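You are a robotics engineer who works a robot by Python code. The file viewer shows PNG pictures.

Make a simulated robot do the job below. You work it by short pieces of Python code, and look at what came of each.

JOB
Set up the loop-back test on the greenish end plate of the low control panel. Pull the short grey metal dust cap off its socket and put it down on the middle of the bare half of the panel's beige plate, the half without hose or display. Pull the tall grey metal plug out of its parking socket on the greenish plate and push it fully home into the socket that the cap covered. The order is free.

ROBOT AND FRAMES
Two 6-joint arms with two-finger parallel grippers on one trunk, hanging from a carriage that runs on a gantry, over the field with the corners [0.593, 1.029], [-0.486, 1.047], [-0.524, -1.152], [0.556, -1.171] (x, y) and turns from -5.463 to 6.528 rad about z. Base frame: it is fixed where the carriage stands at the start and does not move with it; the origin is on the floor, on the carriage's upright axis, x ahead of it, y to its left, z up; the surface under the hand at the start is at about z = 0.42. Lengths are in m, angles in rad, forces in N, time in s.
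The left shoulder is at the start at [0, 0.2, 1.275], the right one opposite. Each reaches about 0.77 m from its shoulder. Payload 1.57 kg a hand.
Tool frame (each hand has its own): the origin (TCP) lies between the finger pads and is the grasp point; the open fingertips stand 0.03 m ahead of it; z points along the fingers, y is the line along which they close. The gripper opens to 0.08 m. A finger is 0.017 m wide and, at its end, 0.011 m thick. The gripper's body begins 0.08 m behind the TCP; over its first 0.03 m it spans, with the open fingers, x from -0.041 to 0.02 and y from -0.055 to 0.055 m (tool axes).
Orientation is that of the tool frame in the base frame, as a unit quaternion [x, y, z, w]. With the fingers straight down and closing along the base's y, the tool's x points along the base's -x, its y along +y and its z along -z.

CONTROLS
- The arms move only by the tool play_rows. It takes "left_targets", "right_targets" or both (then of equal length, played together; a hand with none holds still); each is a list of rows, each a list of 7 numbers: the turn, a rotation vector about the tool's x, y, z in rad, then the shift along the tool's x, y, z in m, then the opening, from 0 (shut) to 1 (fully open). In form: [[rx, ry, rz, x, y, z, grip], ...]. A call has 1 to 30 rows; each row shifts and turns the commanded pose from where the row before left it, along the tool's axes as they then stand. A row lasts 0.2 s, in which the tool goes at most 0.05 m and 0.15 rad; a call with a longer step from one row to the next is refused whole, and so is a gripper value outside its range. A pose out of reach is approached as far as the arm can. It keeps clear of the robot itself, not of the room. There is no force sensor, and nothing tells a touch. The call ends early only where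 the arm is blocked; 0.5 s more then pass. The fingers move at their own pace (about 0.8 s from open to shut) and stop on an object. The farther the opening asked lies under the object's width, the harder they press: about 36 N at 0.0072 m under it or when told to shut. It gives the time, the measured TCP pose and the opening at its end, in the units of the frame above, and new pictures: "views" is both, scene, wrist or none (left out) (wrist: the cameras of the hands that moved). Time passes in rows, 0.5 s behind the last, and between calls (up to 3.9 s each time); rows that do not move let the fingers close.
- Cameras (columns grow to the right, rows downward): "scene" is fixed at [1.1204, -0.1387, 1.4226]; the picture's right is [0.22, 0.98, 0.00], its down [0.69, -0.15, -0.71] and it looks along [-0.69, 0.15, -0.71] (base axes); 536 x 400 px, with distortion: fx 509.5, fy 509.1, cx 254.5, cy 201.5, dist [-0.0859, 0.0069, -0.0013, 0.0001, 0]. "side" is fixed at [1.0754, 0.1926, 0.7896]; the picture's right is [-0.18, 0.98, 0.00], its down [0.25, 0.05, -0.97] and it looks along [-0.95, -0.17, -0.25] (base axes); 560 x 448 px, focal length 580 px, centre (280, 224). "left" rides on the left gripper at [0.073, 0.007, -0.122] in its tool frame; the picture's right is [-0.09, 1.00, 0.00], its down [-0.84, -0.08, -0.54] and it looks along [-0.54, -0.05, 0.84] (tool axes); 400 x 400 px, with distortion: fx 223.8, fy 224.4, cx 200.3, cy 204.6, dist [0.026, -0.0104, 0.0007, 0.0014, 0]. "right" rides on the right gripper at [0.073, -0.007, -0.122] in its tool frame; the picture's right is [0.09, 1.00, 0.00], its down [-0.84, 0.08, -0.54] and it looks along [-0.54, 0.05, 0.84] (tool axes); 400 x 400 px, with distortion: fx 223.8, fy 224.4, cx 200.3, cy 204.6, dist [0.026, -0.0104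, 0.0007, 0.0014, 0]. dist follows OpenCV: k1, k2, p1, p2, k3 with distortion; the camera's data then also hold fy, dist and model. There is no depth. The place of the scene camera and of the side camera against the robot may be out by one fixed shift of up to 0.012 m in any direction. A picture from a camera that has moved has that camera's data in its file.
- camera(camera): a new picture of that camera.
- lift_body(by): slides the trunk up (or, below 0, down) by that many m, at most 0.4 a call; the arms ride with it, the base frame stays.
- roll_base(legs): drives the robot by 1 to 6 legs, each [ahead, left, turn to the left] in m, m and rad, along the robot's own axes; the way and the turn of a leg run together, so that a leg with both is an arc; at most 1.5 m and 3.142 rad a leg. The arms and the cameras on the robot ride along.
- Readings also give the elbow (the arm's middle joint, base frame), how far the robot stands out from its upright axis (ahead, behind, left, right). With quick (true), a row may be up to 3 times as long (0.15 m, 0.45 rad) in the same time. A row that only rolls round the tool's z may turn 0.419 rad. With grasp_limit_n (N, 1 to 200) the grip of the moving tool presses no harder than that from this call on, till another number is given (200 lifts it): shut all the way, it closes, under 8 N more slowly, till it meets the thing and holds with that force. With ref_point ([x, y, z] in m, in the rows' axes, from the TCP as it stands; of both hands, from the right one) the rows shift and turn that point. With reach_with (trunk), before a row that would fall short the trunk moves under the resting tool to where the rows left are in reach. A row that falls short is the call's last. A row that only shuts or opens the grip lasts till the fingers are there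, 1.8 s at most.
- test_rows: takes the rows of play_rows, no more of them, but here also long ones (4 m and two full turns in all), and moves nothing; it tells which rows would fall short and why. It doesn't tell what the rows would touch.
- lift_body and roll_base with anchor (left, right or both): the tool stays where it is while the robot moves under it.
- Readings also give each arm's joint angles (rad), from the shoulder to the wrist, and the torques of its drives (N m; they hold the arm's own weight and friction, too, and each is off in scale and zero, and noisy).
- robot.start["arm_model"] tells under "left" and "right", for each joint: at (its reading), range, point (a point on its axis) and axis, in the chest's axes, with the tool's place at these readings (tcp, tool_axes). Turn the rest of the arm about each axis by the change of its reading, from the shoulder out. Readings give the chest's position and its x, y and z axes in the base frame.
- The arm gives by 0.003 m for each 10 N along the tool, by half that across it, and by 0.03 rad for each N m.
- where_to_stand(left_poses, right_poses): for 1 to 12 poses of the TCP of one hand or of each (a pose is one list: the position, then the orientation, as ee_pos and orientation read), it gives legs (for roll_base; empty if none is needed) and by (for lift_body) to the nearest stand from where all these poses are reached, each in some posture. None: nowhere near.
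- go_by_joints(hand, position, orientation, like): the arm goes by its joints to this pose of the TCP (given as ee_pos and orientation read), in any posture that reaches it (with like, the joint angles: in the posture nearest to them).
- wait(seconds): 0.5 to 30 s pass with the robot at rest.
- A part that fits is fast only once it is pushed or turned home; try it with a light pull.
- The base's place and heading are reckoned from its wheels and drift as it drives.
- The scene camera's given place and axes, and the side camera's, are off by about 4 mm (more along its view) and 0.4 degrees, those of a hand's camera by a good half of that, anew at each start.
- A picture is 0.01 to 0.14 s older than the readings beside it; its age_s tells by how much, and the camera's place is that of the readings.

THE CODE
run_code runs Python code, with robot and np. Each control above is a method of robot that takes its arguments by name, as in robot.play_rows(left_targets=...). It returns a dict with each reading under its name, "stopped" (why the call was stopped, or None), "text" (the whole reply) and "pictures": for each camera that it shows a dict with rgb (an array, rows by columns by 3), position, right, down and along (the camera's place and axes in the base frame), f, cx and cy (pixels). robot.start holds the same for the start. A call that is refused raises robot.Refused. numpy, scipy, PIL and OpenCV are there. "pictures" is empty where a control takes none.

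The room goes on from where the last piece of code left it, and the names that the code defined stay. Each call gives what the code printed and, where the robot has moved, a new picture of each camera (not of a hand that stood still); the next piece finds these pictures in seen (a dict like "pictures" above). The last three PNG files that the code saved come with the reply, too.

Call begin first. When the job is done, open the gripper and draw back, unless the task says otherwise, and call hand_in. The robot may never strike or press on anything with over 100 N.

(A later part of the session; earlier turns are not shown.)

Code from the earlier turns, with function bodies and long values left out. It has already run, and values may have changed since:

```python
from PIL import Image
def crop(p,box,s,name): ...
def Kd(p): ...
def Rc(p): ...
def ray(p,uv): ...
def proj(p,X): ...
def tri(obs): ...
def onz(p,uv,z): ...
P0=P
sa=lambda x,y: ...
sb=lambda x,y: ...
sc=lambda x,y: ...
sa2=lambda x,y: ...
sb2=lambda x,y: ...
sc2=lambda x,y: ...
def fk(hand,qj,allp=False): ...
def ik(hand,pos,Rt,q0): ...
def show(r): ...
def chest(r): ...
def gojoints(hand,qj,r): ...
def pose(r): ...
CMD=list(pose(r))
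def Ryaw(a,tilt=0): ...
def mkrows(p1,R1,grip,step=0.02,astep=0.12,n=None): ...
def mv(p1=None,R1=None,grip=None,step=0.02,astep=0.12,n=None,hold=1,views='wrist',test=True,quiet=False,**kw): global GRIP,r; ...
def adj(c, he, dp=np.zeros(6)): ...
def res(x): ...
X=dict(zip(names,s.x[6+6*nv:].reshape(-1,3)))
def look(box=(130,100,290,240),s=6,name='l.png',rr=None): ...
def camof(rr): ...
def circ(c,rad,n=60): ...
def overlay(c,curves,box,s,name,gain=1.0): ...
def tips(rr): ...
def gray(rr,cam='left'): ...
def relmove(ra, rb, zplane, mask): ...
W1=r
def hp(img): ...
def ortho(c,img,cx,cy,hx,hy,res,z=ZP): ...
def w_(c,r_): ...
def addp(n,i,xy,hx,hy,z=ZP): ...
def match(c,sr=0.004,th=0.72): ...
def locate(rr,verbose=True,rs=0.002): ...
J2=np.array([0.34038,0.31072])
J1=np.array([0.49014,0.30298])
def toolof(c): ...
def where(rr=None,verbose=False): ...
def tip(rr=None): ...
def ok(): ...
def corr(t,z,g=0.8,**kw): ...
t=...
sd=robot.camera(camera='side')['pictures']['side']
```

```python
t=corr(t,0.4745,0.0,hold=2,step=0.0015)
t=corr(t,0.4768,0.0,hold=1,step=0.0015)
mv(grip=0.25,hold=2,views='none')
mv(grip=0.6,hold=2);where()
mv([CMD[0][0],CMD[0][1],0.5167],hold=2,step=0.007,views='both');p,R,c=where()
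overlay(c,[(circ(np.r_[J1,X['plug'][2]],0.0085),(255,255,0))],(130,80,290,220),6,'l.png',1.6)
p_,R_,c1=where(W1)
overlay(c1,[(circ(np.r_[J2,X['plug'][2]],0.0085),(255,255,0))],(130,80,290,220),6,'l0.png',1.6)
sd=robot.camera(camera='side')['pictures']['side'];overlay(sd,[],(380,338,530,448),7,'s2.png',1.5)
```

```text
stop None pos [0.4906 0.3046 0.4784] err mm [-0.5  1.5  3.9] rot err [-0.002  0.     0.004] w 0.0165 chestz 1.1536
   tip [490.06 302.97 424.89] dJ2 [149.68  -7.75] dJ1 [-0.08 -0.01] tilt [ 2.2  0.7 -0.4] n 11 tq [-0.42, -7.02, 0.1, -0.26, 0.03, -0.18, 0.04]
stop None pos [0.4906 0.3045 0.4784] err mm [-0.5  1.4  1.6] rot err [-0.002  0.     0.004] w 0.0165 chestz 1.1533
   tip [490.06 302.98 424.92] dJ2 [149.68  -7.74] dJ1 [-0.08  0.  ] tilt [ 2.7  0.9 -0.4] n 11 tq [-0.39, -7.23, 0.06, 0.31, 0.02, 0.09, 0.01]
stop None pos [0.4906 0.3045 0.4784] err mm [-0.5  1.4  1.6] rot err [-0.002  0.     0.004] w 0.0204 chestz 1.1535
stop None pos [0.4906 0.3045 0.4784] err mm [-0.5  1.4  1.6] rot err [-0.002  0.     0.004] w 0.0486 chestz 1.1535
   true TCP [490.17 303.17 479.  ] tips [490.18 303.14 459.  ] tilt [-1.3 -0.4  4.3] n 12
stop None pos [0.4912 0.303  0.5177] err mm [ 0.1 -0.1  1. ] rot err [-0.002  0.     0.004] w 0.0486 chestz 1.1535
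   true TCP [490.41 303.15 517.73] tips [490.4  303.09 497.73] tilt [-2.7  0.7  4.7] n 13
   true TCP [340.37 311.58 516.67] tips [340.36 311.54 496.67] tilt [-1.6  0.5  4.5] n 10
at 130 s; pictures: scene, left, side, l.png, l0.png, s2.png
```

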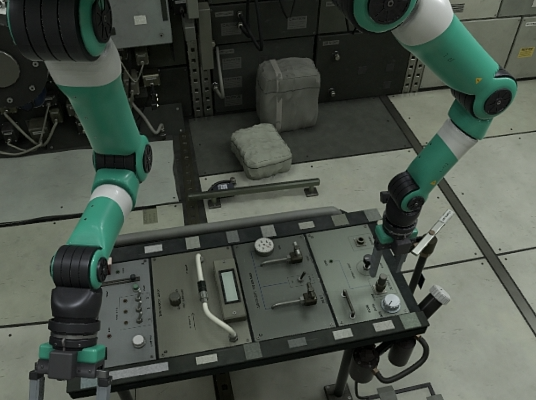

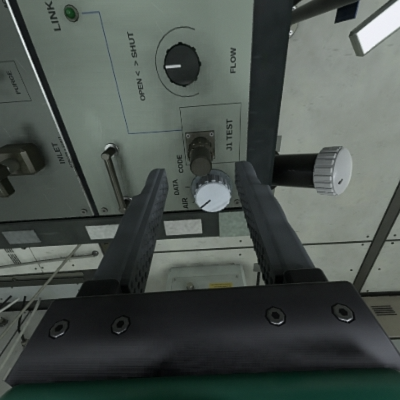

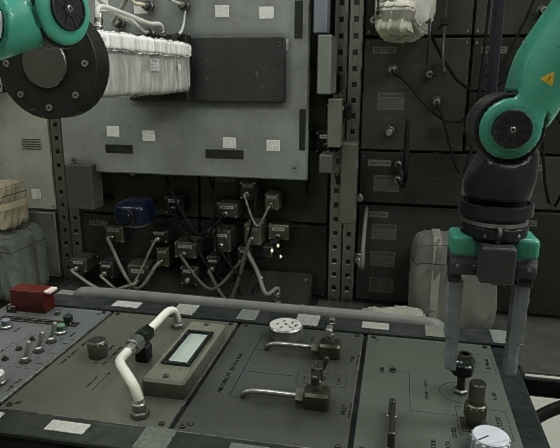

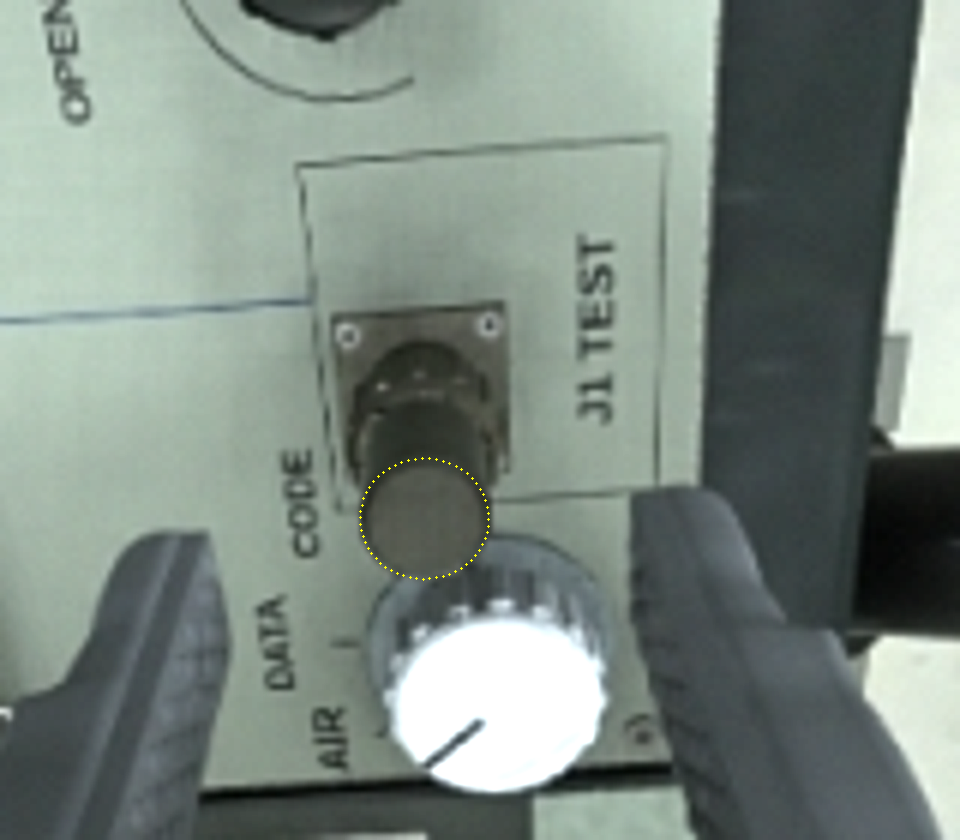

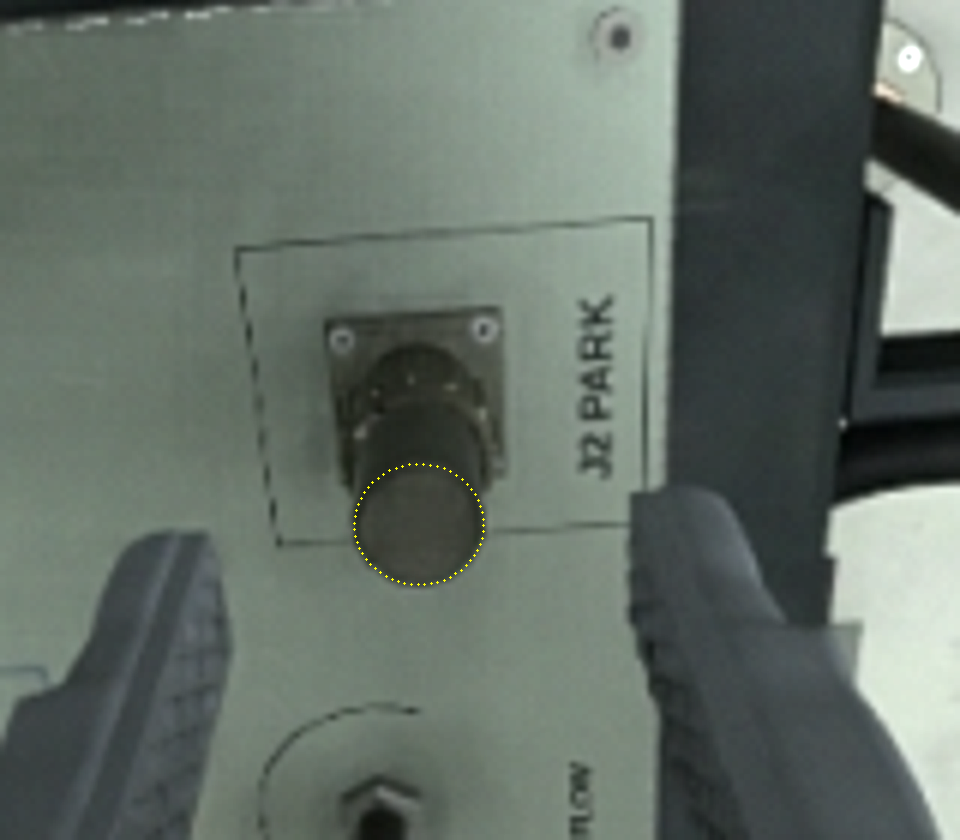

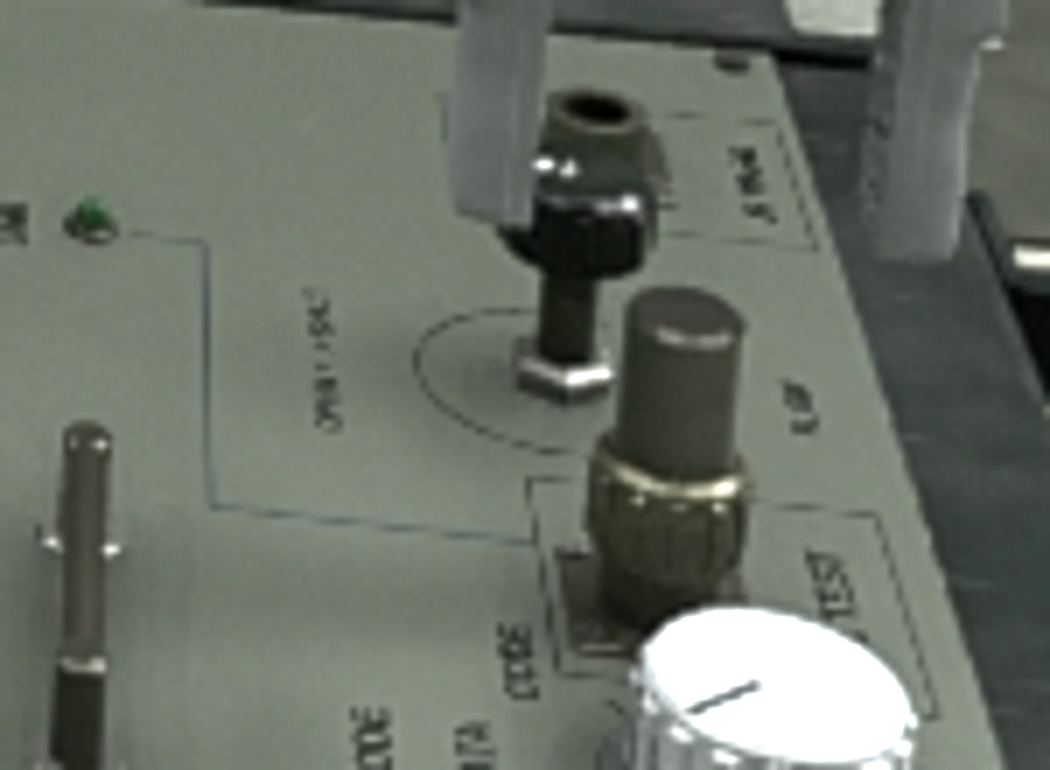

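```python
r=robot.lift_body(by=0.14);CMD[:]=list(pose(r))
mv(grip=1.0,hold=2,views='none')
r=robot.roll_base(legs=[[-0.28,0,0]]);show(r)
sc_=robot.camera(camera='scene')['pictures']['scene'];sd=robot.camera(camera='side')['pictures']['side']
def pair(a,b,box,s,name):
    f=lambda p:np.array(Image.fromarray(p['rgb']).crop(box).resize(((box[2]-box[0])*s,(box[3]-box[1])*s),Image.BICUBIC))
    Image.fromarray(np.vstack([f(a),f(b)])).save(name)
pair(P0['scene'],sc_,(60,200,470,400),3,'a.png');pair(P0['side'],sd,(0,275,560,448),2,'b.png')
cs=np.array([onz(P0['scene'],sa2(*uv),0.417) for uv in [(66,168),(545,96),(672,670),(113,770)]])
mid=(3*(cs[0]+cs[3])+(cs[1]+cs[2]))/8;print('middle of bare half',mid.round(4))
overlay(sc_,[(circ(mid,0.012),(255,255,0)),(circ(mid+[0,0,0.023],0.012),(0,255,255))],(140,230,280,380),6,'c.png',1.4)
```

```text
stop None pos [0.4907 0.3027 0.658 ] err mm [ 0.   0.  -0.1] rot err [0. 0. 0.] w 0.08 chestz 1.2928
{'stopped': None, 't': 135.3, 'left_ee_pos': [0.2105, 0.3017, 0.6564], 'left_orientation': [-0.002, 1.0, -0.001, 0.0], 'left_width': 0.08, 'left_joint angles': [-1.536, -1.0, 0.0, 1.546, 0.0, -0.545, 1.536], 'left_joint torques': [-0.84, -8.29, 0.14, 1.06, 0.06, -0.05, 0.04], 'chest position': [0.2186, -0.0411, 1.2928], 'robot x, y, heading': [0.2198, -0.0404, 0.007]}
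middle of bare half [ 0.4211 -0.1735  0.417 ]
at 135 s; pictures: scene, right, left, side, a.png, b.png, c.png
```

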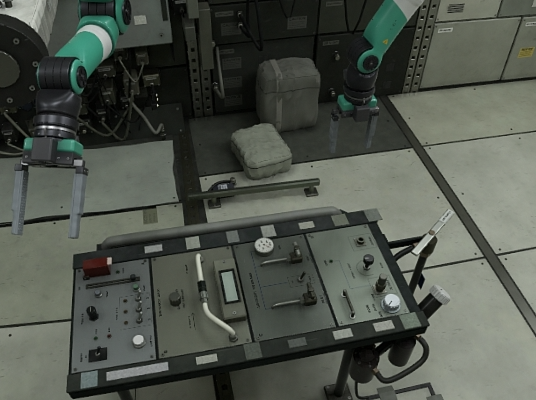

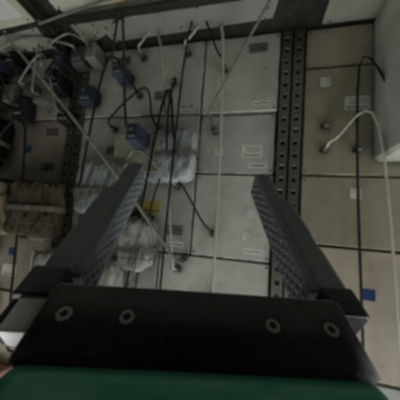

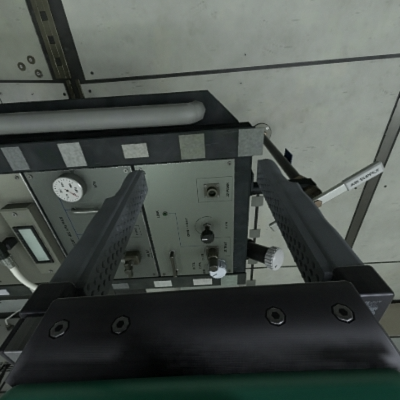

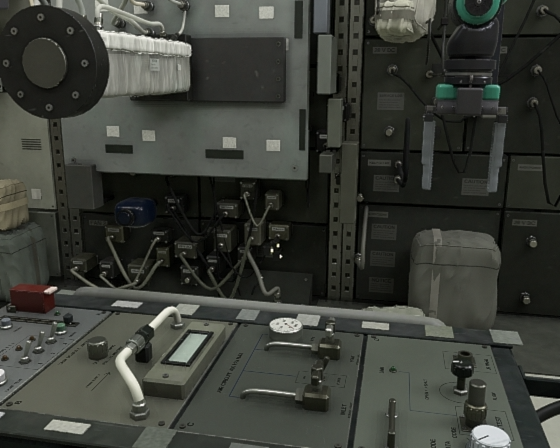

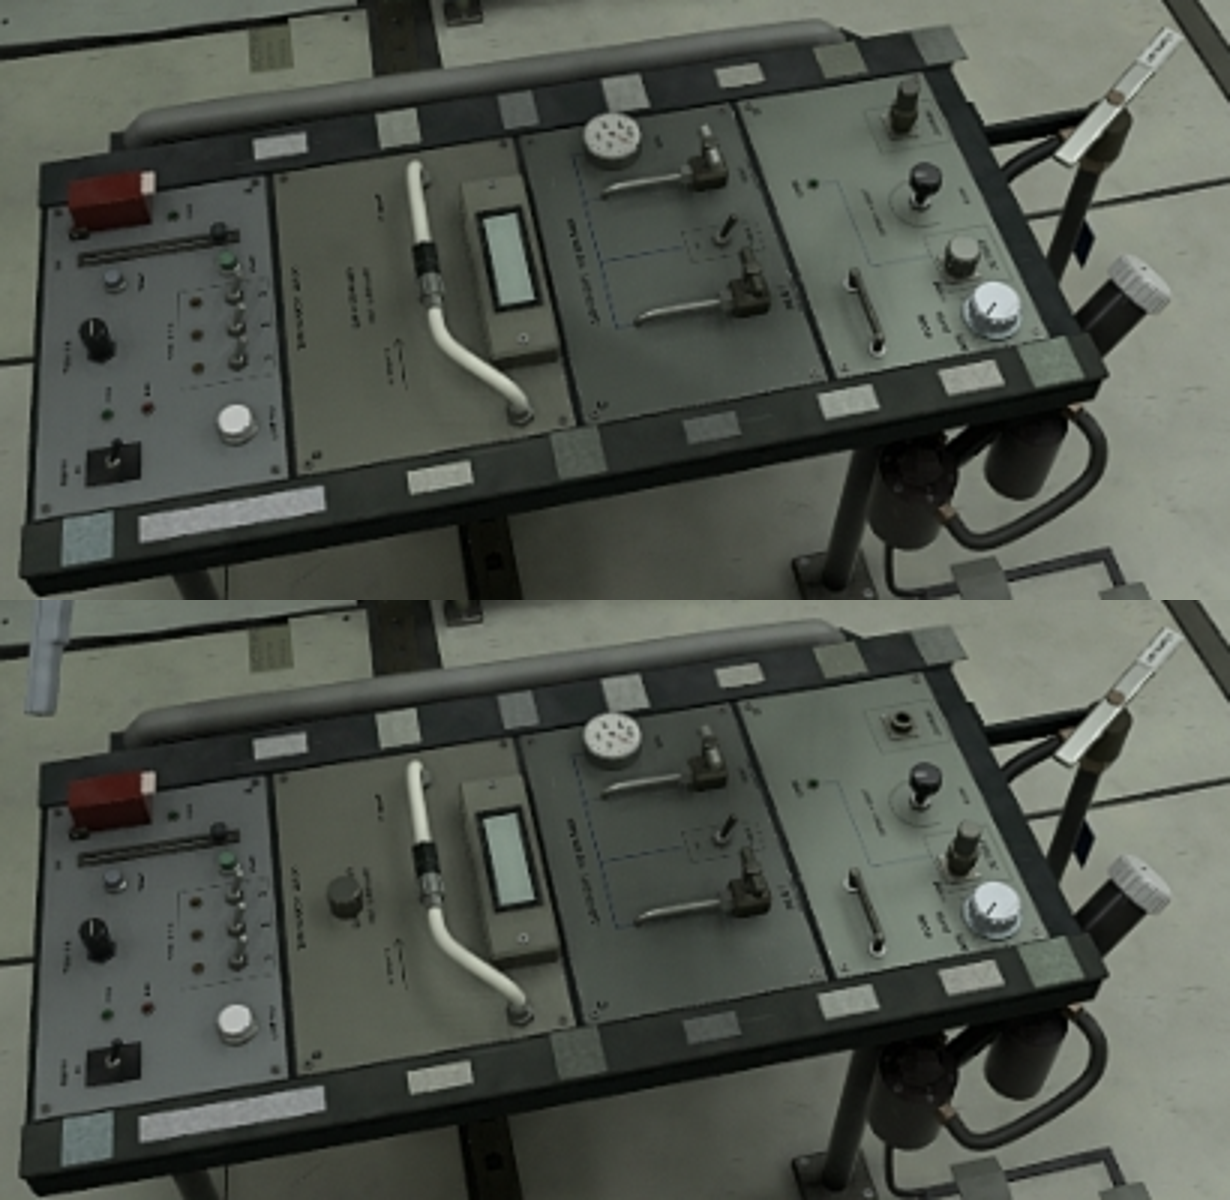

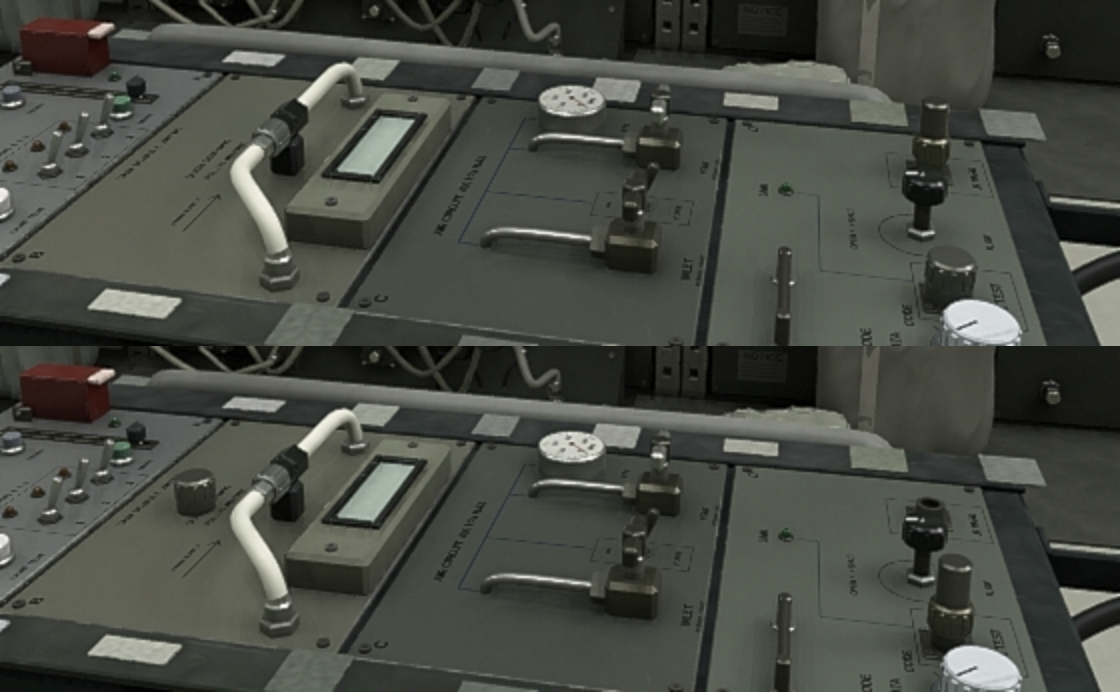

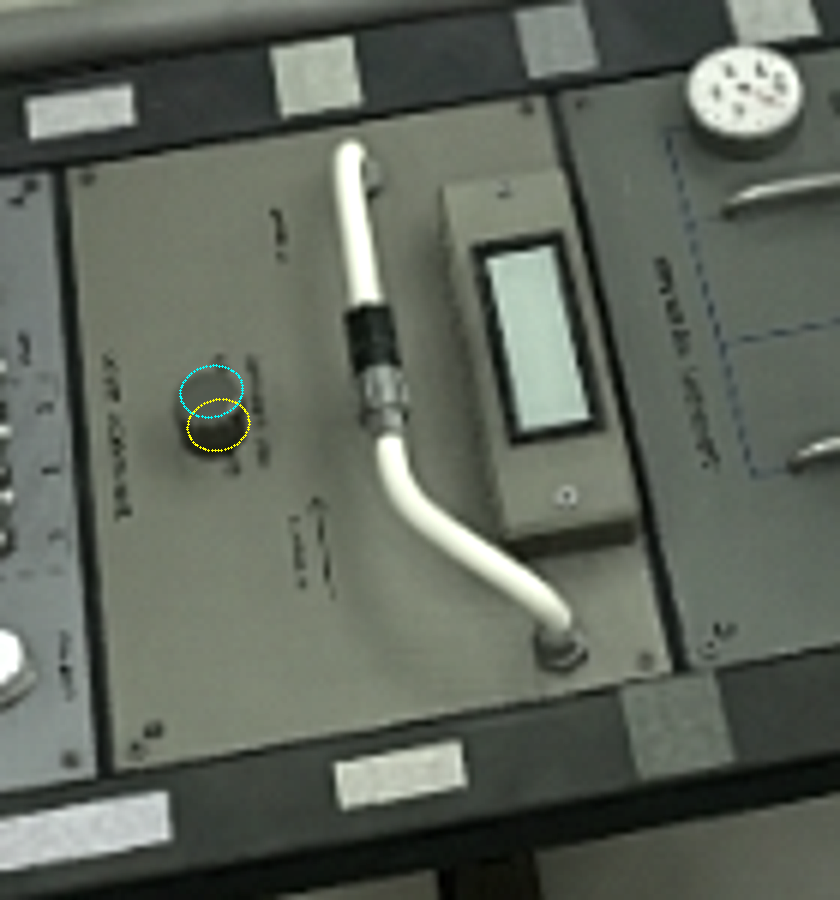

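Request:
hand_in()

```text
Handed in.
```

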